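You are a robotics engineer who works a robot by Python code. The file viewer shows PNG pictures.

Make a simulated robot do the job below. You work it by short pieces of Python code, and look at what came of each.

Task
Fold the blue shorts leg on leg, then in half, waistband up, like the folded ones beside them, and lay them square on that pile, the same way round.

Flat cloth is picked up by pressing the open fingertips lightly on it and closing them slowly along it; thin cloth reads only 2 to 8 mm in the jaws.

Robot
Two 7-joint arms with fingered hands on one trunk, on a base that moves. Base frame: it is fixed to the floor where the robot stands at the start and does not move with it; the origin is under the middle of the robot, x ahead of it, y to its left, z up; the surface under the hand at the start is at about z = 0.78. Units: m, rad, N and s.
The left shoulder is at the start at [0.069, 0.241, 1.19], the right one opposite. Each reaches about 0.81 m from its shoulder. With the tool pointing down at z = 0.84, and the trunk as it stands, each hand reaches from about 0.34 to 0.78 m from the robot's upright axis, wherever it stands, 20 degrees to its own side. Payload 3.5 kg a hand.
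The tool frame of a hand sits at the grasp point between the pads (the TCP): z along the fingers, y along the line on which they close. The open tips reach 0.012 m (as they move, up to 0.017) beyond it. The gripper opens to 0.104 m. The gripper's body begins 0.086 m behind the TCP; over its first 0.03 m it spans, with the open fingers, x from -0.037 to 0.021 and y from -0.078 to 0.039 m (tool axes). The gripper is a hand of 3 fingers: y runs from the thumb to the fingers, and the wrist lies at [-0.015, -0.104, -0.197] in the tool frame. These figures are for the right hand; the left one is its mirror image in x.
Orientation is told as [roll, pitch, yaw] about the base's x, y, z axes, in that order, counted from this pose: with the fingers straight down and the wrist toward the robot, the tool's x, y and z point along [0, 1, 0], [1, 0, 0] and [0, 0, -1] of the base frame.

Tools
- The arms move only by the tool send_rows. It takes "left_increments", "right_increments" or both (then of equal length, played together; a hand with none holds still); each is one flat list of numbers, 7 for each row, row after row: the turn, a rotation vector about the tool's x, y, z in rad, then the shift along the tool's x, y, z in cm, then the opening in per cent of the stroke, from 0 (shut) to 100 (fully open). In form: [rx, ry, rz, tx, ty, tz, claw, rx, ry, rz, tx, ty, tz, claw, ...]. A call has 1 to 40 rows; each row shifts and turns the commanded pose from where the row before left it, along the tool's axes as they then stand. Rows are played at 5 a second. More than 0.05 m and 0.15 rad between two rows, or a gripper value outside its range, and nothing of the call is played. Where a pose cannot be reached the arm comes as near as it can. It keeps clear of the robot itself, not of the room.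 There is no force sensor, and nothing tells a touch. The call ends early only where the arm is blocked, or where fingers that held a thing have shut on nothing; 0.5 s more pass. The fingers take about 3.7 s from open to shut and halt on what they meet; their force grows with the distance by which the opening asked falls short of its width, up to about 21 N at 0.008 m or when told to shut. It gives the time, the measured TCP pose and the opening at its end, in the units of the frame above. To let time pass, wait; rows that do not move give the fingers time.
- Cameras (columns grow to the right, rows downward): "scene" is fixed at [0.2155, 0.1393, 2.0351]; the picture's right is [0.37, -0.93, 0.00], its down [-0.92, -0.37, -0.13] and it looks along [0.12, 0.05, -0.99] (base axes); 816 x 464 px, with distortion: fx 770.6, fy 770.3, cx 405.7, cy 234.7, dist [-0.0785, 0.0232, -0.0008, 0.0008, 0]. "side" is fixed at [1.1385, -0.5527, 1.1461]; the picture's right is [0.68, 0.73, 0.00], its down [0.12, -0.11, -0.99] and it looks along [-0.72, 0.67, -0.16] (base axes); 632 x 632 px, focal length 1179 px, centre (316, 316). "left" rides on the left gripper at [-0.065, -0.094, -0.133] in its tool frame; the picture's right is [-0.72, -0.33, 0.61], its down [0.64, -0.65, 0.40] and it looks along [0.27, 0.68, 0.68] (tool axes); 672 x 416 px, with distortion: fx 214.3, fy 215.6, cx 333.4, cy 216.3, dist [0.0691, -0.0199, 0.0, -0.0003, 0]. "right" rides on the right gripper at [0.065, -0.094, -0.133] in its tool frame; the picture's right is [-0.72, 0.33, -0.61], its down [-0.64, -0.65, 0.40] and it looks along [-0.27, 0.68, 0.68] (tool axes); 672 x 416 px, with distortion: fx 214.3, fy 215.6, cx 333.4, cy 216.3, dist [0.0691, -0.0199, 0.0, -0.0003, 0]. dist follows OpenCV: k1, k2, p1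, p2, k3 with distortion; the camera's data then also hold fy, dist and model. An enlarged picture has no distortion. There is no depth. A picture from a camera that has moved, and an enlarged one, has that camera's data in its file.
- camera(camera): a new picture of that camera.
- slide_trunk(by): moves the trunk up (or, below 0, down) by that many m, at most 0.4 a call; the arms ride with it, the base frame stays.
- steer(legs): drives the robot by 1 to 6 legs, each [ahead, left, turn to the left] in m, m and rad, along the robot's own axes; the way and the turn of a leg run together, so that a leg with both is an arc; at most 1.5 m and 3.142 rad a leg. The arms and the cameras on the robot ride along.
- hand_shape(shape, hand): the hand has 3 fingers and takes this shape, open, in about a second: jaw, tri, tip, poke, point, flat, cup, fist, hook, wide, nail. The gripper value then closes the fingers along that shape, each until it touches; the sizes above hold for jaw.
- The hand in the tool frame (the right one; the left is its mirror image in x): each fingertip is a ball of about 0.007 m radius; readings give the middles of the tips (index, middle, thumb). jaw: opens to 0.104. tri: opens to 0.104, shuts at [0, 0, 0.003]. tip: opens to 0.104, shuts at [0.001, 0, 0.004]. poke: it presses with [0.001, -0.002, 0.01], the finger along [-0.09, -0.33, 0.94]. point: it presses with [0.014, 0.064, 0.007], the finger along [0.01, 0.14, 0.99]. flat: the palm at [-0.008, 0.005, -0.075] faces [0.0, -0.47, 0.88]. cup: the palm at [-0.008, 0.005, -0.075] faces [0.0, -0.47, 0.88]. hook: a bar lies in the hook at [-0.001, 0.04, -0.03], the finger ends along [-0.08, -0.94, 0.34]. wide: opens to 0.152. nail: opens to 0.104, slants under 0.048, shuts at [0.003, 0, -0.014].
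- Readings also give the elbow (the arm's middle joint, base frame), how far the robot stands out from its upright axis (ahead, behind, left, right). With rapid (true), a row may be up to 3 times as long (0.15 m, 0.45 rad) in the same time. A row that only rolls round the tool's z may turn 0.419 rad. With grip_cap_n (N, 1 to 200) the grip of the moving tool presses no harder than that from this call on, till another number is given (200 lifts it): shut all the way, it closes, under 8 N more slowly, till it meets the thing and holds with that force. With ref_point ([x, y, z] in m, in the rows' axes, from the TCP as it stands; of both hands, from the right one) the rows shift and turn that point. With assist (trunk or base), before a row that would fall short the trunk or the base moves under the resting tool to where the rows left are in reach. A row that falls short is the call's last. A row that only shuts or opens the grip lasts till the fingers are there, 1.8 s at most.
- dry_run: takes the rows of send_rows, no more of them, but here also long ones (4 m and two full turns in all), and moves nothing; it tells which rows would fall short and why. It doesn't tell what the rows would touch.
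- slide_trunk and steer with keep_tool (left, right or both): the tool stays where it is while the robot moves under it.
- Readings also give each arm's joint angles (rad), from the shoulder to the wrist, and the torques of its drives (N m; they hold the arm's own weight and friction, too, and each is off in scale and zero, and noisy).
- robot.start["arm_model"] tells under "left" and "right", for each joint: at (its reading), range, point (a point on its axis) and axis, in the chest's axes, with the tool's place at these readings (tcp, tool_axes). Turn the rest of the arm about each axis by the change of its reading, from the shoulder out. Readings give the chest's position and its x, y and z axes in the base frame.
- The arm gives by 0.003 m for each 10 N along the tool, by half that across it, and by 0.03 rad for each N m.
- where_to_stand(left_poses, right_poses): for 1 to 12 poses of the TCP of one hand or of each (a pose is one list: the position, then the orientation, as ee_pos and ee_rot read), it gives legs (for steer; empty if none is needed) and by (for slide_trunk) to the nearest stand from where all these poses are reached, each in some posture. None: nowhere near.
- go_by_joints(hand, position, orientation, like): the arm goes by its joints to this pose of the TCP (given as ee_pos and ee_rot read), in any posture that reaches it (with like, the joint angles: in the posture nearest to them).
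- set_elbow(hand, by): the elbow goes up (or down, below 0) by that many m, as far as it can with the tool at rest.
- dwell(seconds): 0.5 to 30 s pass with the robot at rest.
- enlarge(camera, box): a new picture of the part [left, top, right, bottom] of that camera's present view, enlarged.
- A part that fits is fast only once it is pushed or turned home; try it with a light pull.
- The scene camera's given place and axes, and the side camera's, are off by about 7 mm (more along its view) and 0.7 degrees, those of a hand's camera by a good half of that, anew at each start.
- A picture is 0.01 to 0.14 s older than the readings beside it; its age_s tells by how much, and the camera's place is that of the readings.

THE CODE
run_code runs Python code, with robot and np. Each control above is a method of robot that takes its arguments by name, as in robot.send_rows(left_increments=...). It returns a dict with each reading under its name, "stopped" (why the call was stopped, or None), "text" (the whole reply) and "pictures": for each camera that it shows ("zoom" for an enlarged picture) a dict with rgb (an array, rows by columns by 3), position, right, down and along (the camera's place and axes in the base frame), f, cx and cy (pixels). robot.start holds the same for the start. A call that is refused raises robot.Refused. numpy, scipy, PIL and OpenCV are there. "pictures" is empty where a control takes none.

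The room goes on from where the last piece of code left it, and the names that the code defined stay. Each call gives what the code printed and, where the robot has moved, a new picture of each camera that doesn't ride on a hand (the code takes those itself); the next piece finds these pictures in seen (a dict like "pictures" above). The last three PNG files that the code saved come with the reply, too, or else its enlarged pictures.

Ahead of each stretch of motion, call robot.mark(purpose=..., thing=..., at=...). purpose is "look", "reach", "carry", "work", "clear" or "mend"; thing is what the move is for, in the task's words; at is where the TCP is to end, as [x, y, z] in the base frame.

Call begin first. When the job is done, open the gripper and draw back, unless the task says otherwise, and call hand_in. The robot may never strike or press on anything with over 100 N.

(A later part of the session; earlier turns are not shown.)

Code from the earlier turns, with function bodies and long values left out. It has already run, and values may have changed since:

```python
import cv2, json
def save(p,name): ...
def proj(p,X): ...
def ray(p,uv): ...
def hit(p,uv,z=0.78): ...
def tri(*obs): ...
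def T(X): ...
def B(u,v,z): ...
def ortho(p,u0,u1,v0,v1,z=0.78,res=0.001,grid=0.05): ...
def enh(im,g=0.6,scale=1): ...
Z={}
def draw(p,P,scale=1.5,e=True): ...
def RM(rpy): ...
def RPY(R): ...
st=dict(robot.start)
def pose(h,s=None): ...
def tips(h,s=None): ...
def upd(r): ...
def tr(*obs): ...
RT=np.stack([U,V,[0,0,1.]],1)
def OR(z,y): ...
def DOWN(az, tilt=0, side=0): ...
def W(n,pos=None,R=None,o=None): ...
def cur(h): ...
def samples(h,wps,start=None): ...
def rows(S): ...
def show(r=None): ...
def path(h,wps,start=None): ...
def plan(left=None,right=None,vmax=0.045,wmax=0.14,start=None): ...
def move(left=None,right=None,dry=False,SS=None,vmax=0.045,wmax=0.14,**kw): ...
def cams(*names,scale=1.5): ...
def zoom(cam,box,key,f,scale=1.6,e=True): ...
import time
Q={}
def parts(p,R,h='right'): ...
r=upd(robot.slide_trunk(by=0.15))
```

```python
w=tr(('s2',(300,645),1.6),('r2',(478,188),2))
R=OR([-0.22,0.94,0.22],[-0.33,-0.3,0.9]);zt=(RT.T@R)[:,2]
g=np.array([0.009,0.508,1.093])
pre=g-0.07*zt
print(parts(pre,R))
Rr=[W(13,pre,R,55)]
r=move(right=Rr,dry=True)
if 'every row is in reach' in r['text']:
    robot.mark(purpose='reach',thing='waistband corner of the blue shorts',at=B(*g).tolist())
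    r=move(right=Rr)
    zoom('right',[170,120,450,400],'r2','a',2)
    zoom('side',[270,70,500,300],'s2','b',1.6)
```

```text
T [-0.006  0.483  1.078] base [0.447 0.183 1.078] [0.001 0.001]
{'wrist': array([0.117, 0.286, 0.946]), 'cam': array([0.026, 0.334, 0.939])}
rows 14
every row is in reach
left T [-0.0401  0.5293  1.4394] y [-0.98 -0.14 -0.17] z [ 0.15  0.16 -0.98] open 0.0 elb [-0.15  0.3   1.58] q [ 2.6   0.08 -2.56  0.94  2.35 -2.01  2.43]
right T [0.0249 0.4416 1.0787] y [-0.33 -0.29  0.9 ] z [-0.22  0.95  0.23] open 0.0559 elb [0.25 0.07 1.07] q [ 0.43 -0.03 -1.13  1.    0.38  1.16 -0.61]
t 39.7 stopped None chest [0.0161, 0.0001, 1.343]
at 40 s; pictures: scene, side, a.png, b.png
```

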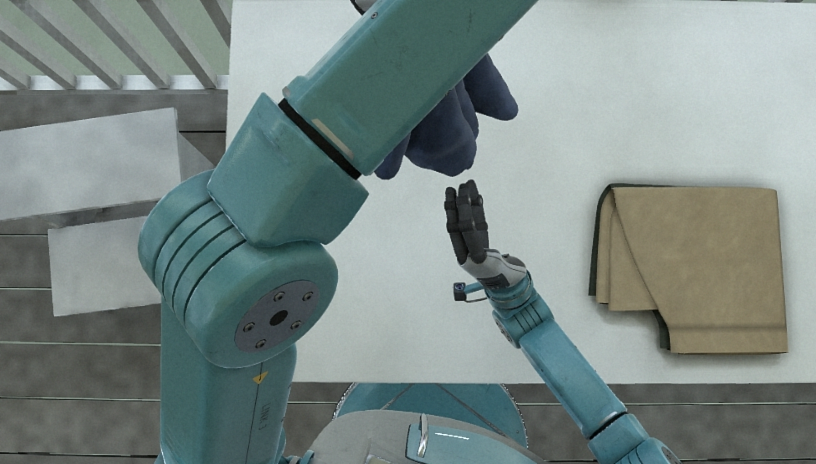

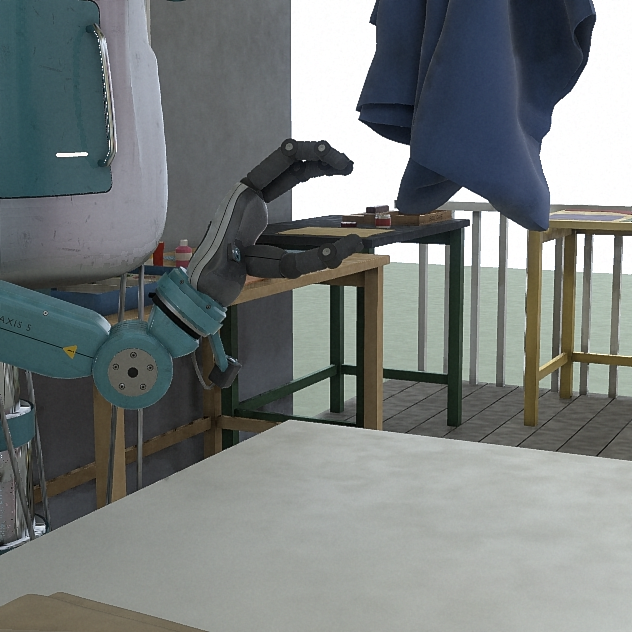

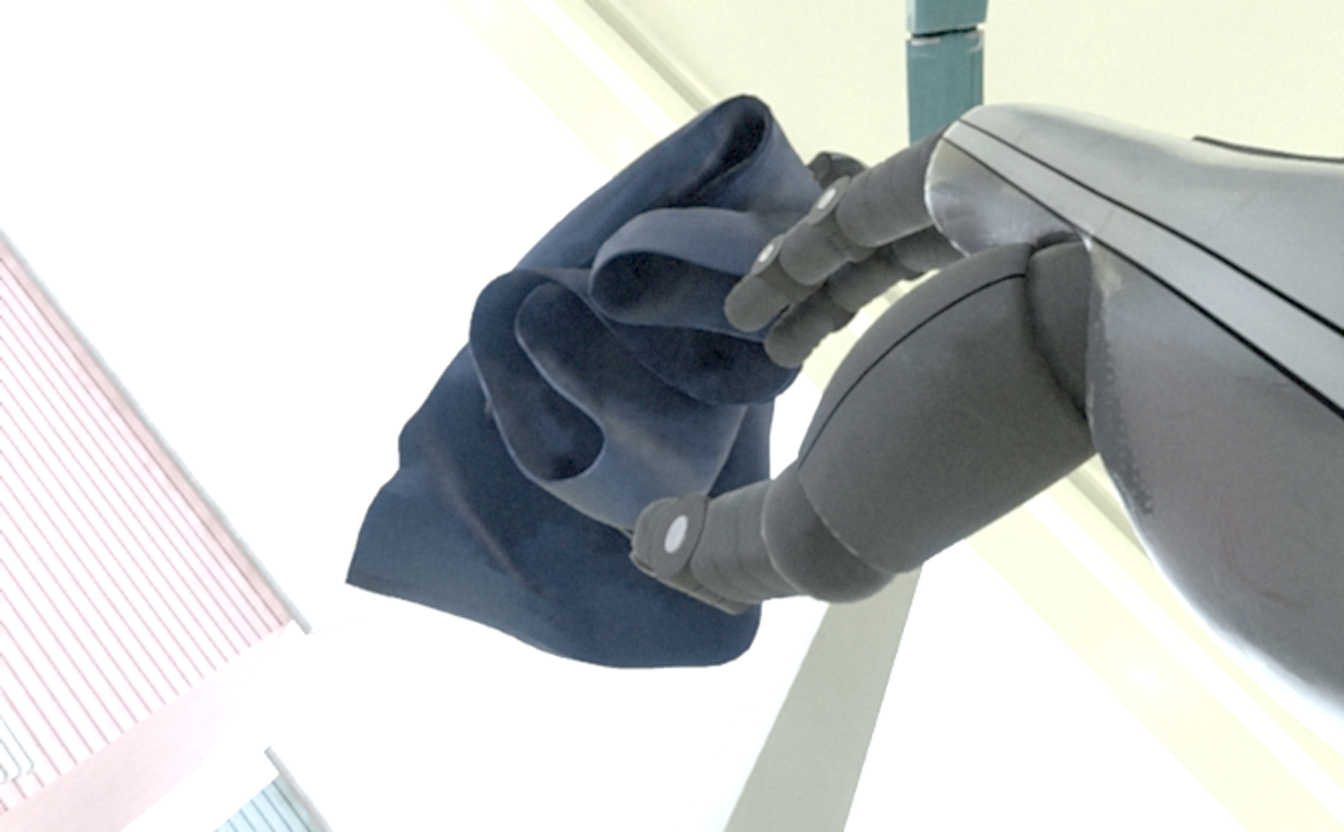

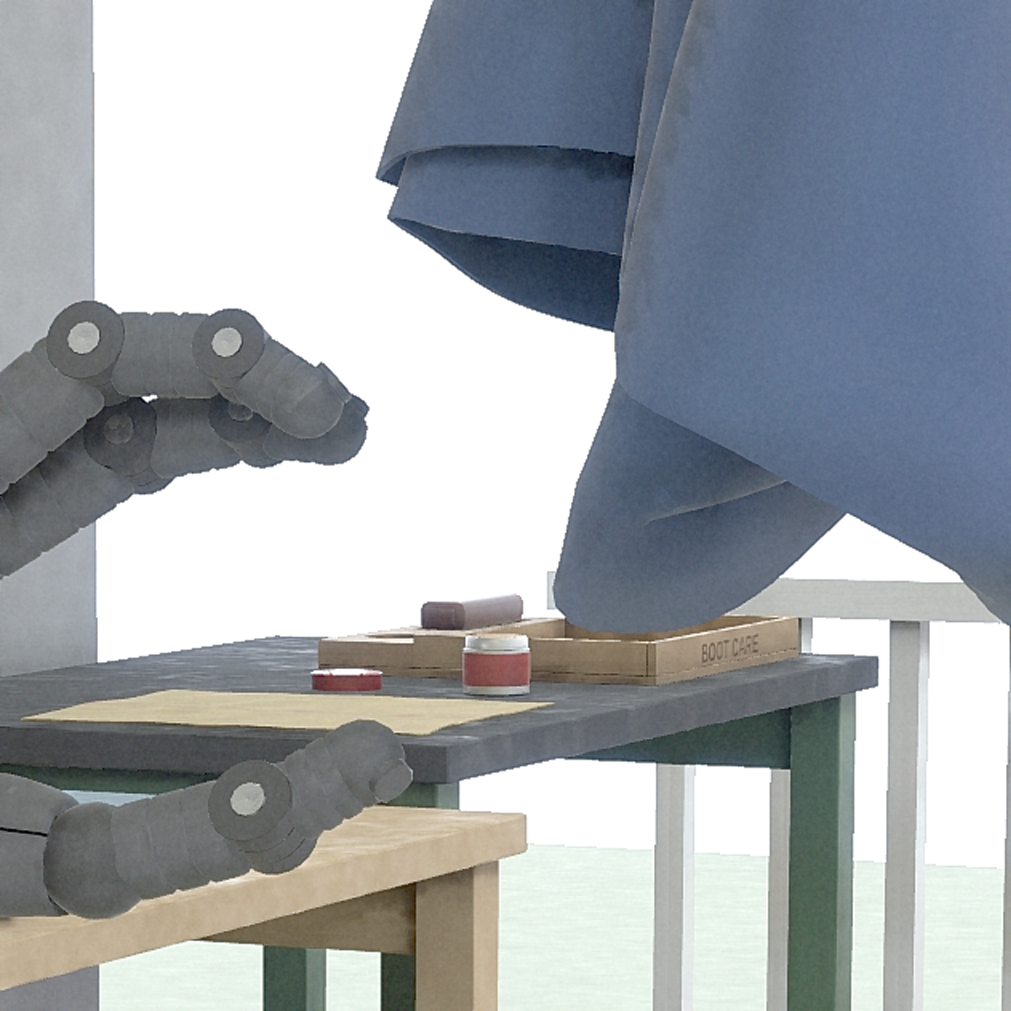

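```python
r=robot.enlarge(camera='scene',box=[570,170,800,365]); Z['pileS']=r['pictures']['zoom']; 
Q={}
Q['tip']=tr(('s2',(555,595),1.6),('r2',(595,462),2))
Q['bot']=tr(('s2',(620,630),1.6),('r2',(545,478),2))
Q['notch']=tr(('s2',(650,520),1.6),('r2',(690,510),2))
for n,X in zip('imt',tips('right')): Q['r'+n]=X
p,Rc=pose('right')
g=np.array([0.008,0.505,1.090])
for n,X in zip('imt',tips('right')): Q['g'+n]=X-p+B(*g)
Q['G']=B(*g)
save(draw(Z['s2'],Q,1.6),'a.png');save(draw(Z['r2'],Q,2),'b.png')
save(cv2.resize(Z['pileS']['rgb'],None,fx=1.7,fy=1.7,interpolation=cv2.INTER_CUBIC),'c.png')
```

```text
T [0.007 0.487 1.081] base [0.456 0.173 1.081] [0.001 0.001]
T [0.    0.498 1.073] base [0.464 0.183 1.073] [0.0017 0.0017]
T [0.036 0.509 1.104] base [0.487 0.154 1.104] [0.0098 0.0098]
at 40 s; pictures: a.png, b.png, c.png
```

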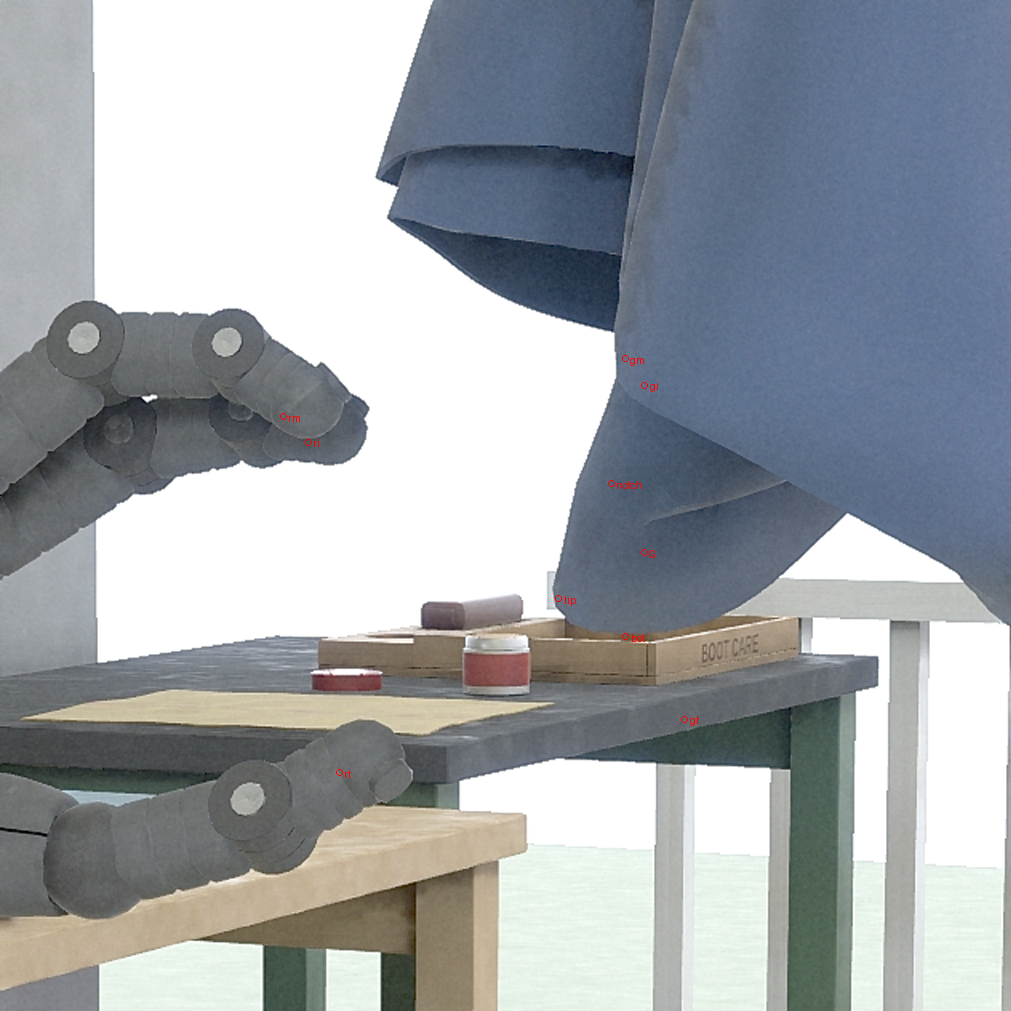

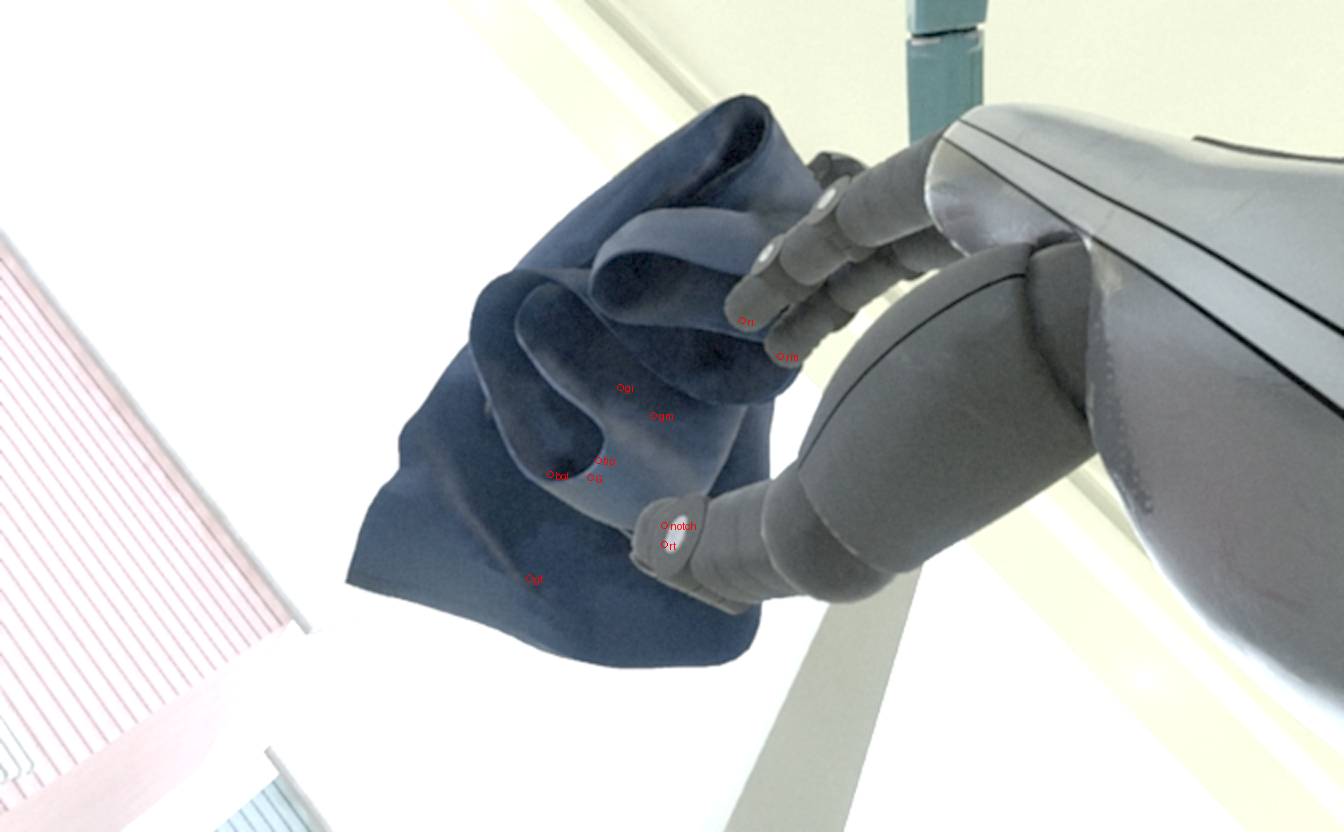

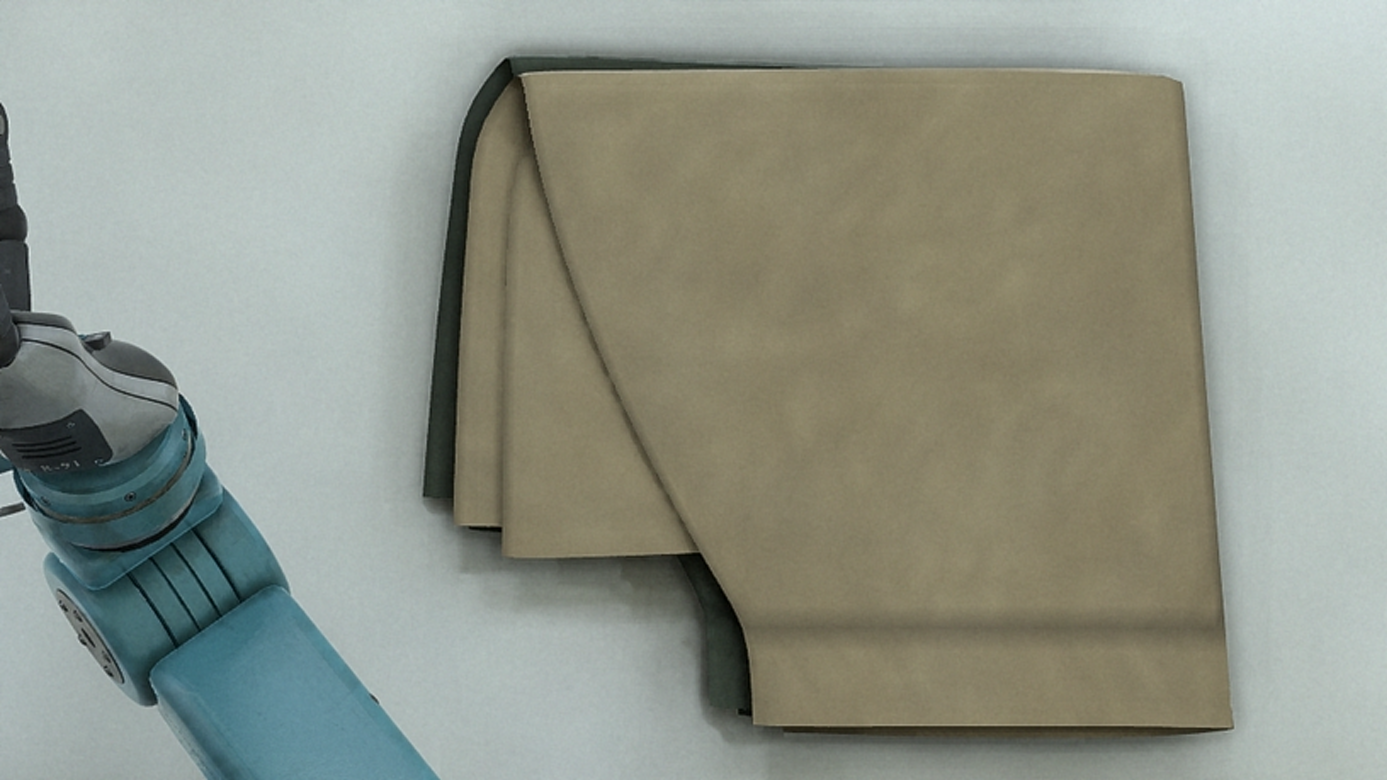

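```python
g=np.array([0.013,0.508,1.093])
Rr=[W(7,g,None,55)]
r=move(right=Rr,dry=True)
if 'every row is in reach' in r['text']:
    robot.mark(purpose='reach',thing='waistband corner of the blue shorts',at=B(*g).tolist())
    r=move(right=Rr)
    zoom('right',[220,160,420,360],'r2','a',1.6)
    zoom('side',[320,100,500,280],'s2','b',1.4)
```

```text
rows 7
every row is in reach
left T [-0.0402  0.5294  1.4396] y [-0.98 -0.14 -0.17] z [ 0.15  0.16 -0.98] open 0.0 elb [-0.15  0.3   1.58] q [ 2.6   0.08 -2.56  0.94  2.35 -2.01  2.43]
right T [0.0126 0.5075 1.0929] y [-0.33 -0.29  0.9 ] z [-0.22  0.95  0.23] open 0.057 elb [0.21 0.15 1.12] q [ 0.7  -0.24 -1.38  0.55  0.7   1.33 -0.57]
t 41.6 stopped None chest [0.0161, 0.0001, 1.3429]
at 42 s; pictures: scene, side, a.png, b.png
```

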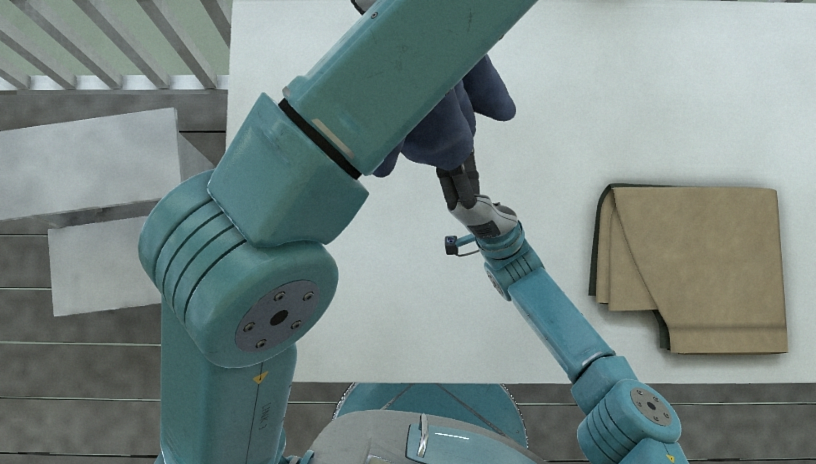

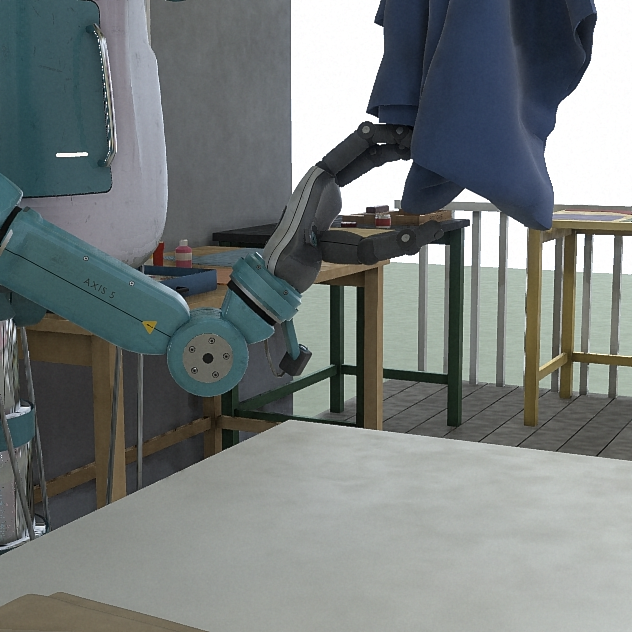

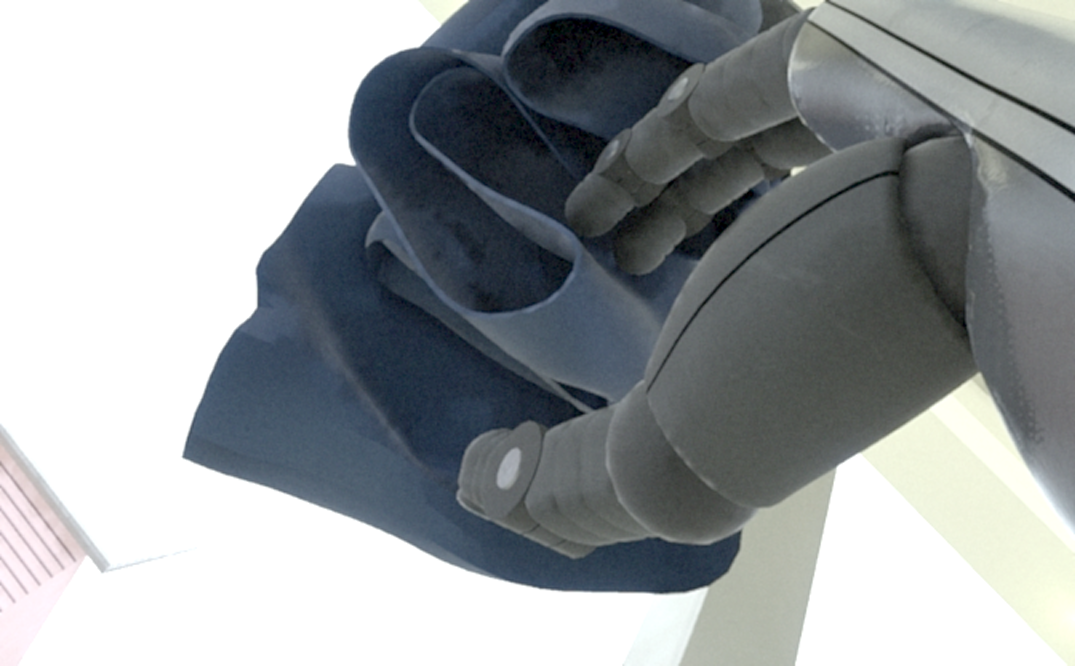

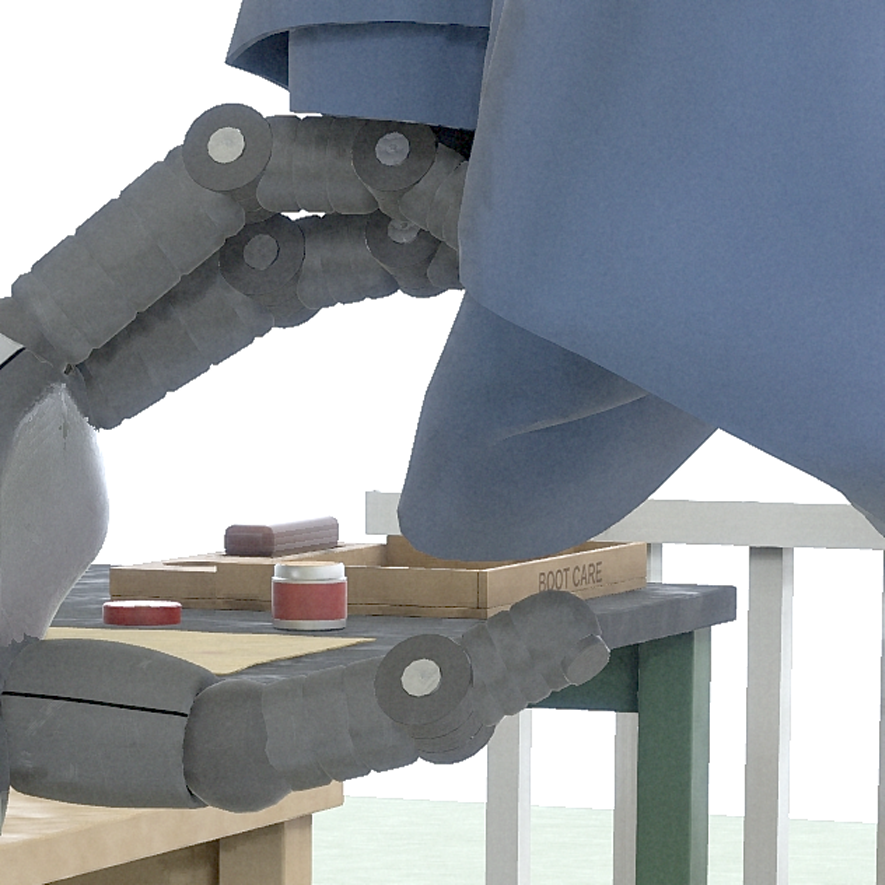

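```python
r=move(right=[W(1,o=0),W(1)])
print(st['right_fingertips'])
zoom('right',[220,160,420,360],'r2','a',1.6)
zoom('side',[320,100,500,280],'s2','b',1.4)
```

```text
left T [-0.0402  0.5294  1.4395] y [-0.98 -0.14 -0.17] z [ 0.15  0.16 -0.98] open 0.0 elb [-0.15  0.3   1.58] q [ 2.6   0.08 -2.56  0.94  2.35 -2.01  2.43]
right T [0.0126 0.5075 1.093 ] y [-0.33 -0.29  0.9 ] z [-0.22  0.95  0.23] open 0.0 elb [0.21 0.15 1.12] q [ 0.7  -0.24 -1.38  0.55  0.7   1.33 -0.57]
t 45.5 stopped None chest [0.0161, 0.0001, 1.3429]
[[0.0075, 0.0017, 0.0044], [-0.0101, 0.0027, 0.0052], [0.0003, -0.0118, 0.0041]]
at 46 s; pictures: scene, side, a.png, b.png
```

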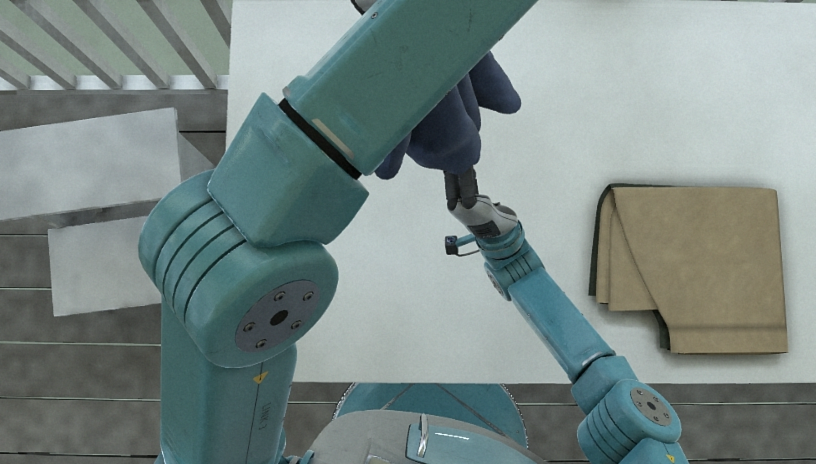

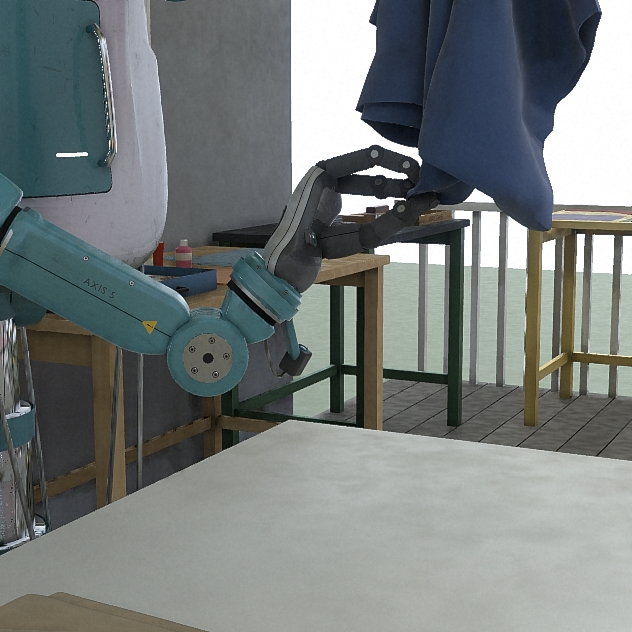

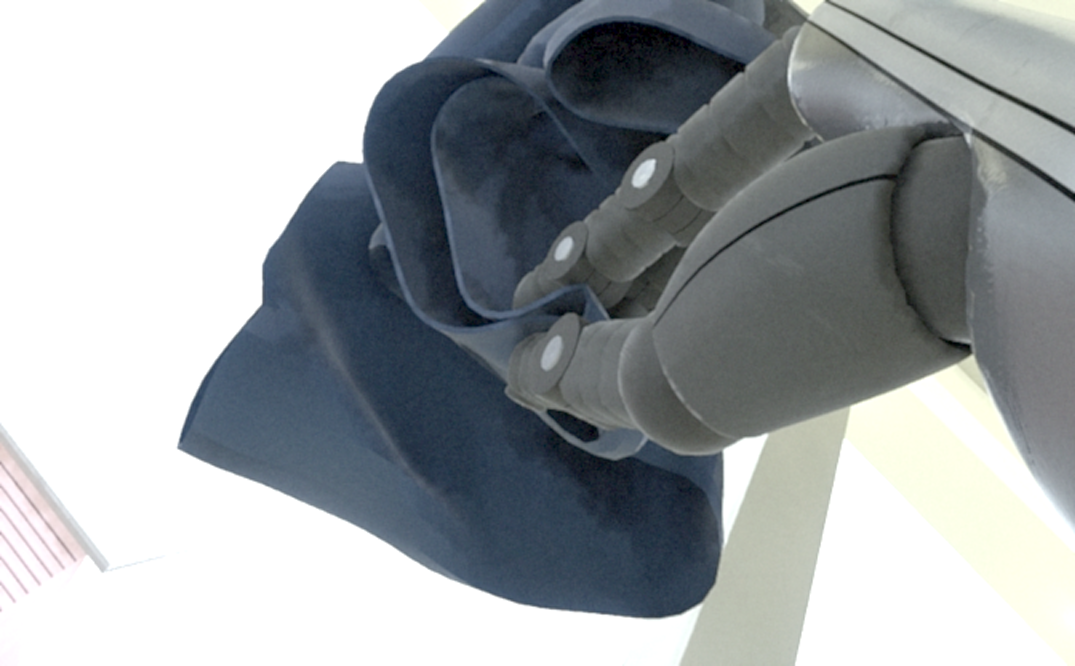

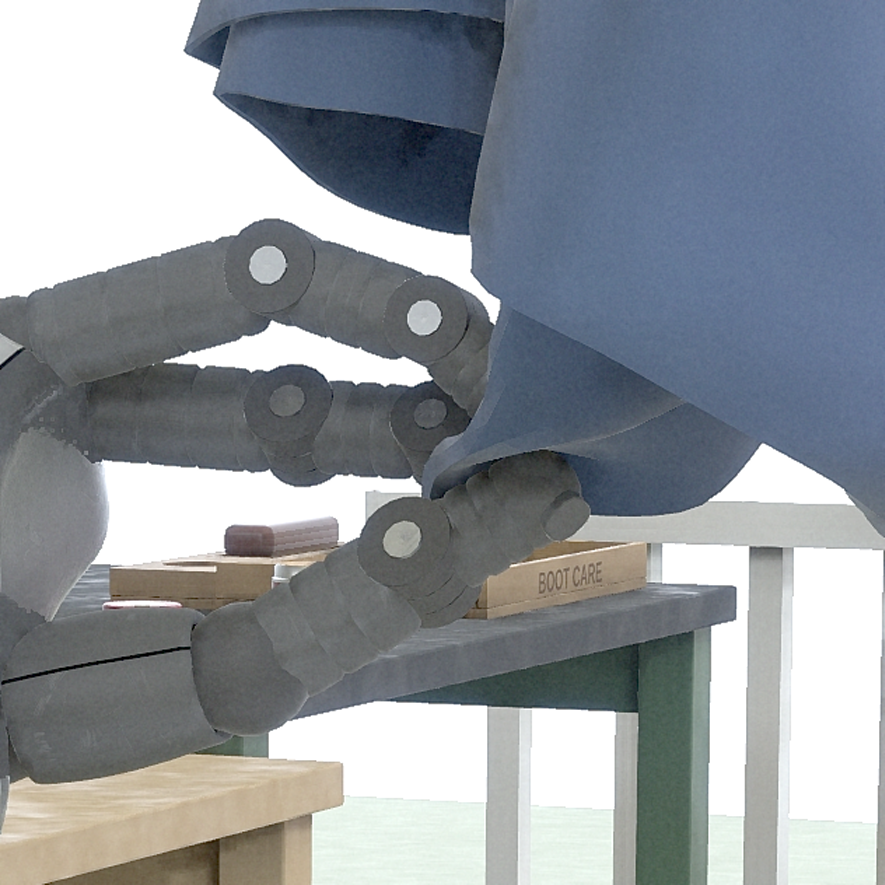

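```python
L=[W(22,(-0.16,0.52,1.31),DOWN(95),0)]
Rr=[W(22,(0.10,0.50,1.33),DOWN(92,25,40),0)]
SS=plan(L,Rr); d=np.linalg.norm(SS['left'][:,:3]-SS['right'][:,:3],axis=1);print(d.round(3))
r=move(SS=SS,dry=True)
r=move(left=L+[W(10,(-0.22,0.5,1.25),DOWN(90,0,-30))],right=Rr+[W(10,(0.08,0.52,1.45),DOWN(90,15,45))],dry=True)
```

```text
[0.351 0.349 0.344 0.335 0.323 0.31  0.295 0.279 0.264 0.249 0.237 0.227
 0.221 0.218 0.218 0.222 0.228 0.235 0.243 0.25  0.256 0.26  0.262]
rows 22
every row is in reach
rows 32
every row is in reach
at 50 s; pictures: scene, side
```

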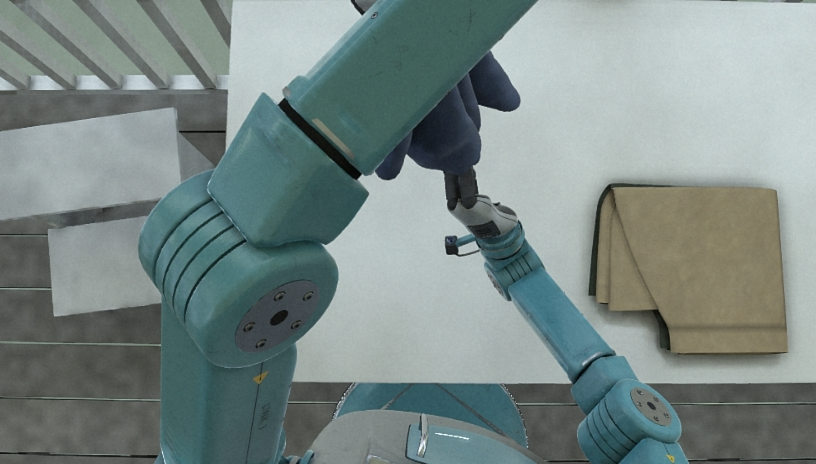

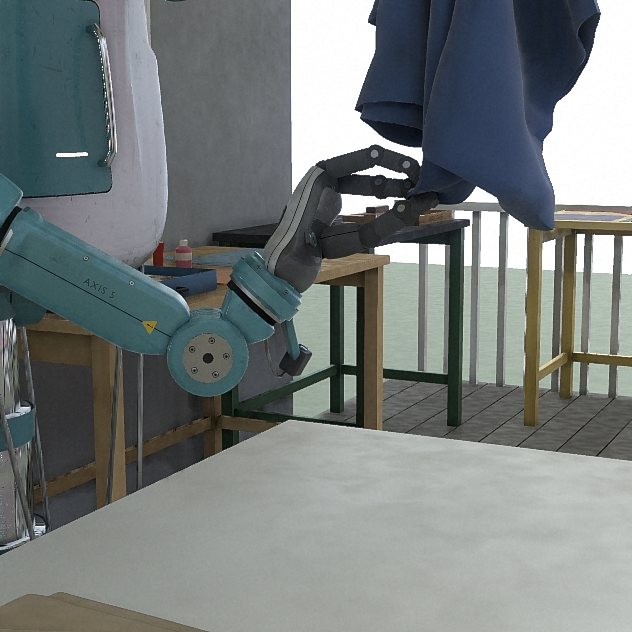

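```python
L=[W(22,(-0.16,0.52,1.31),DOWN(95),0)]
Rr=[W(9,(0.045,0.44,1.18),OR([-0.4,0.85,-0.3],[-0.15,0.27,0.95])),W(13,(0.10,0.49,1.34),DOWN(92,25,40),0)]
SS=plan(L,Rr); d=np.linalg.norm(SS['left'][:,:3]-SS['right'][:,:3],axis=1);print(d.round(3))
r=move(SS=SS,dry=True)
if 'every row is in reach' in r['text']:
    robot.mark(purpose='work',thing='blue shorts',at=B(0.10,0.49,1.34).tolist())
    r=move(SS=SS)
    cams('right','left')
```

```text
[0.351 0.349 0.343 0.333 0.322 0.309 0.297 0.284 0.273 0.263 0.253 0.243
 0.235 0.229 0.227 0.227 0.231 0.237 0.244 0.251 0.258 0.262 0.263]
rows 22
every row is in reach
left T [-0.1598  0.5207  1.3104] y [-0.09  1.   -0.  ] z [ 0. -0. -1.] open 0.0 elb [-0.42  0.31  1.46] q [ 2.59  1.13 -2.12  2.1   1.45 -1.54  1.32]
right T [0.0992 0.4917 1.3399] y [-0.03  0.91  0.42] z [-0.66  0.3  -0.69] open 0.0 elb [0.39 0.13 1.52] q [ 2.35  0.34 -2.23  1.8   2.85  0.16  0.07]
t 54.9 stopped None chest [0.016, 0.0002, 1.3431]
at 56 s; pictures: scene, side, a.png, b.png
```

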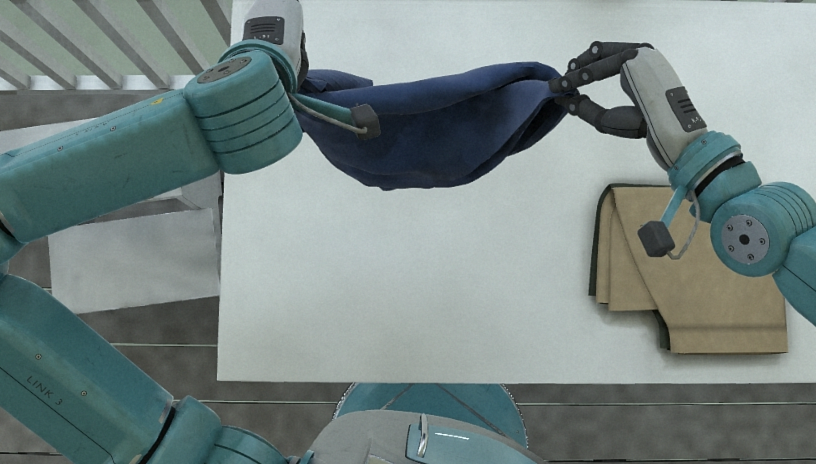

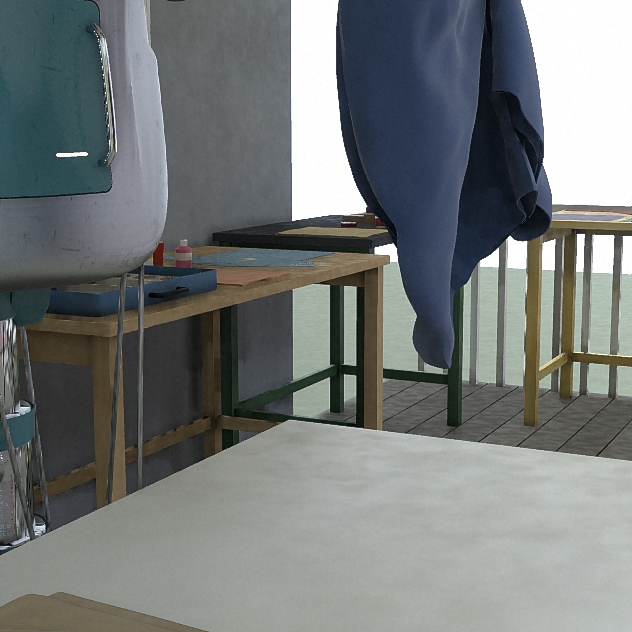

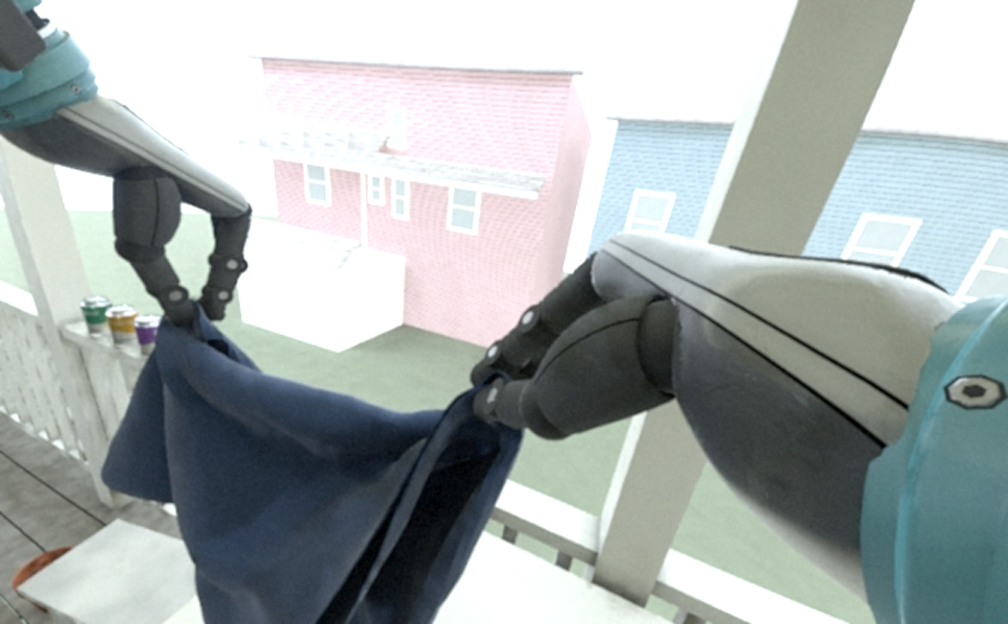

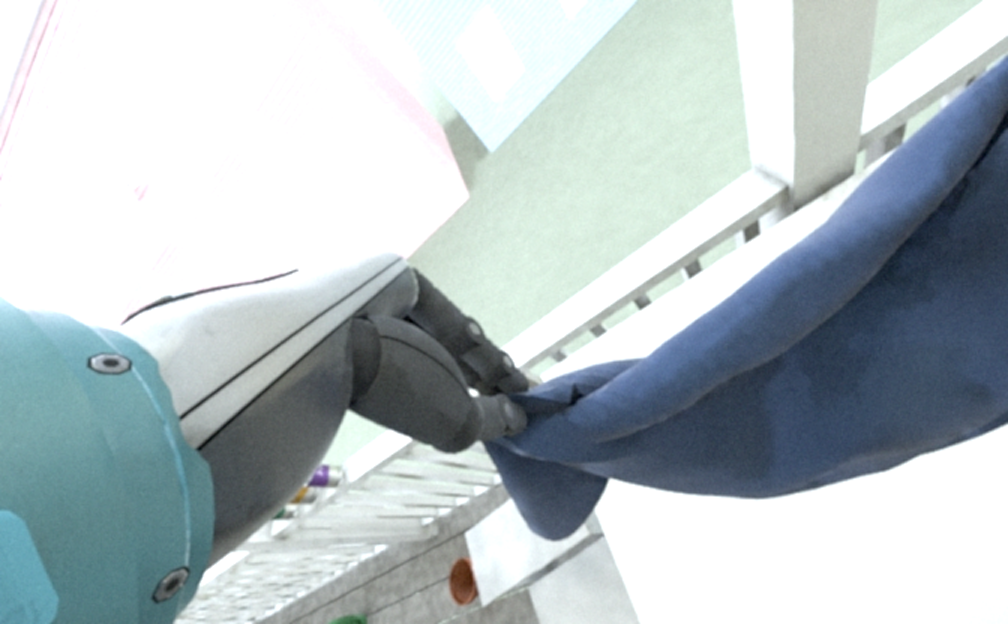

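```python
L=[W(1,o=70),W(5,(-0.16,0.52,1.315)),W(9,(-0.22,0.47,1.27),DOWN(85,15,-35))]
Rr=[W(5,(0.09,0.49,1.37)),W(10,(0.06,0.51,1.46),DOWN(92,20,42),0)]
r=move(L,Rr,dry=True)
if 'every row is in reach' in r['text']:
    robot.mark(purpose='work',thing='blue shorts',at=B(0.06,0.51,1.46).tolist())
    r=move(L,Rr)
    time.sleep(2)
    cams('right','left')
```

```text
rows 15
every row is in reach
left T [-0.2197  0.4707  1.2698] y [0.09 0.96 0.26] z [ 0.59  0.16 -0.79] open 0.0714 elb [-0.49  0.16  1.22] q [ 2.59  2.13 -1.98  2.38  1.48 -1.14  0.77]
right T [0.0601 0.5105 1.4597] y [-0.04  0.94  0.34] z [-0.67  0.23 -0.7 ] open 0.0 elb [0.36 0.13 1.55] q [ 2.41  0.22 -2.    1.43  2.39 -0.31  0.7 ]
t 62.0 stopped None chest [0.0164, -0.0, 1.3425]
at 65 s; pictures: scene, side, a.png, b.png
```

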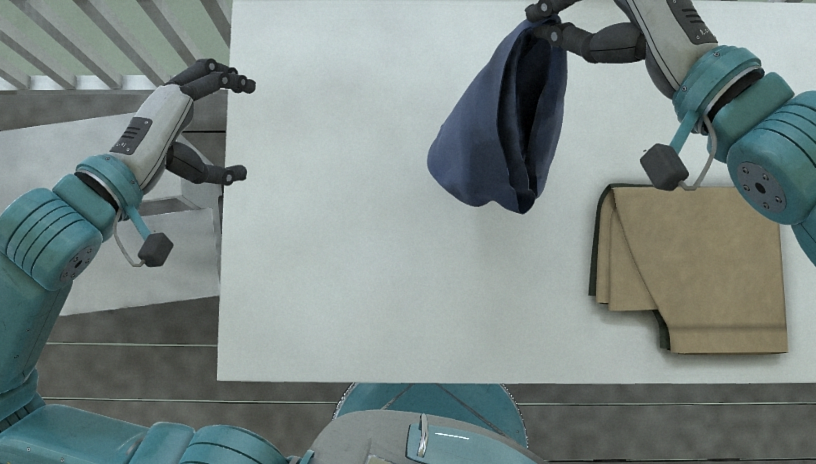

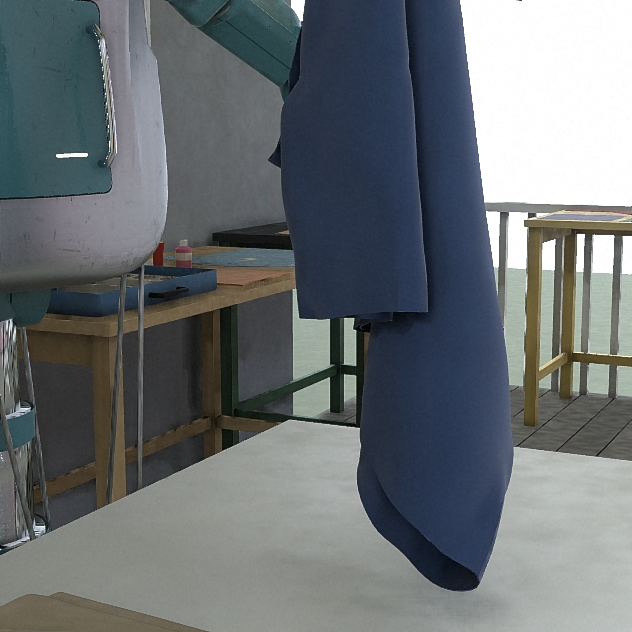

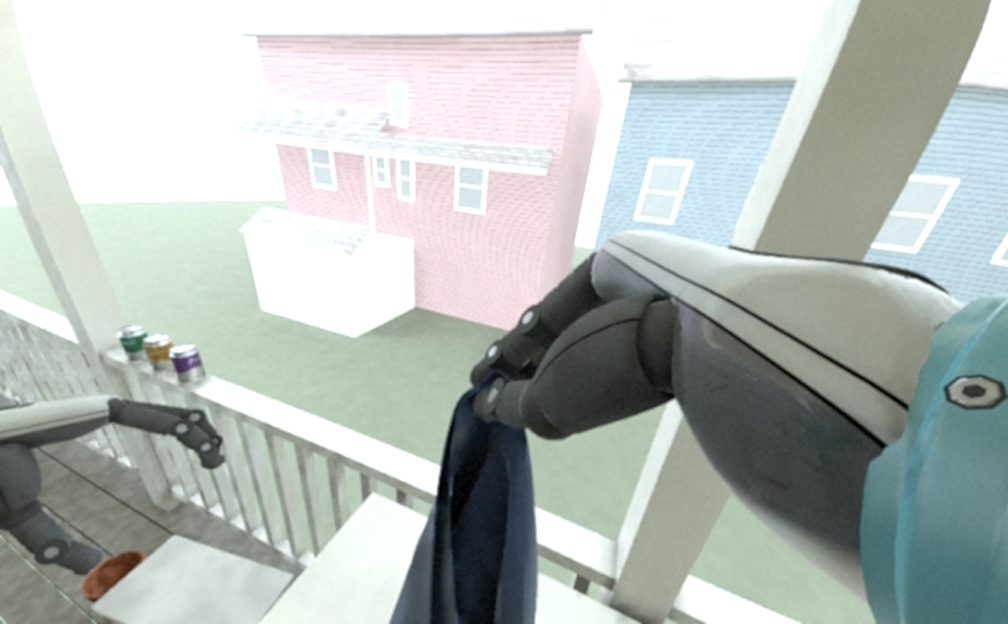

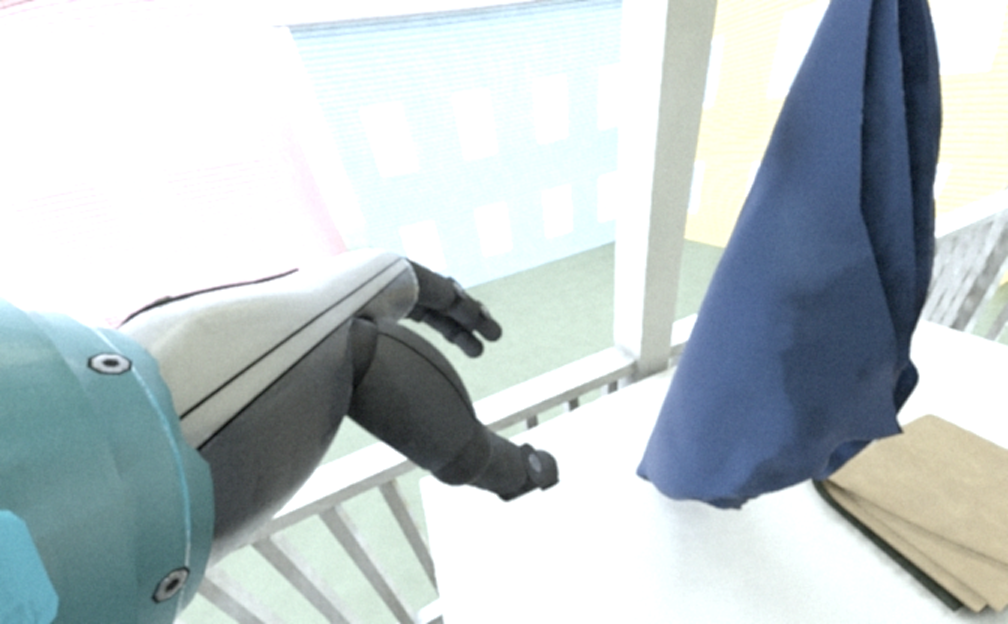

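```python
zoom('left',[400,130,660,370],'l2','a',2)
zoom('side',[220,20,440,340],'s2','b',1.6)
zoom('scene',[410,90,590,230],'c2','c',1.5)
```

```text
at 69 s; pictures: a.png, b.png, c.png
```

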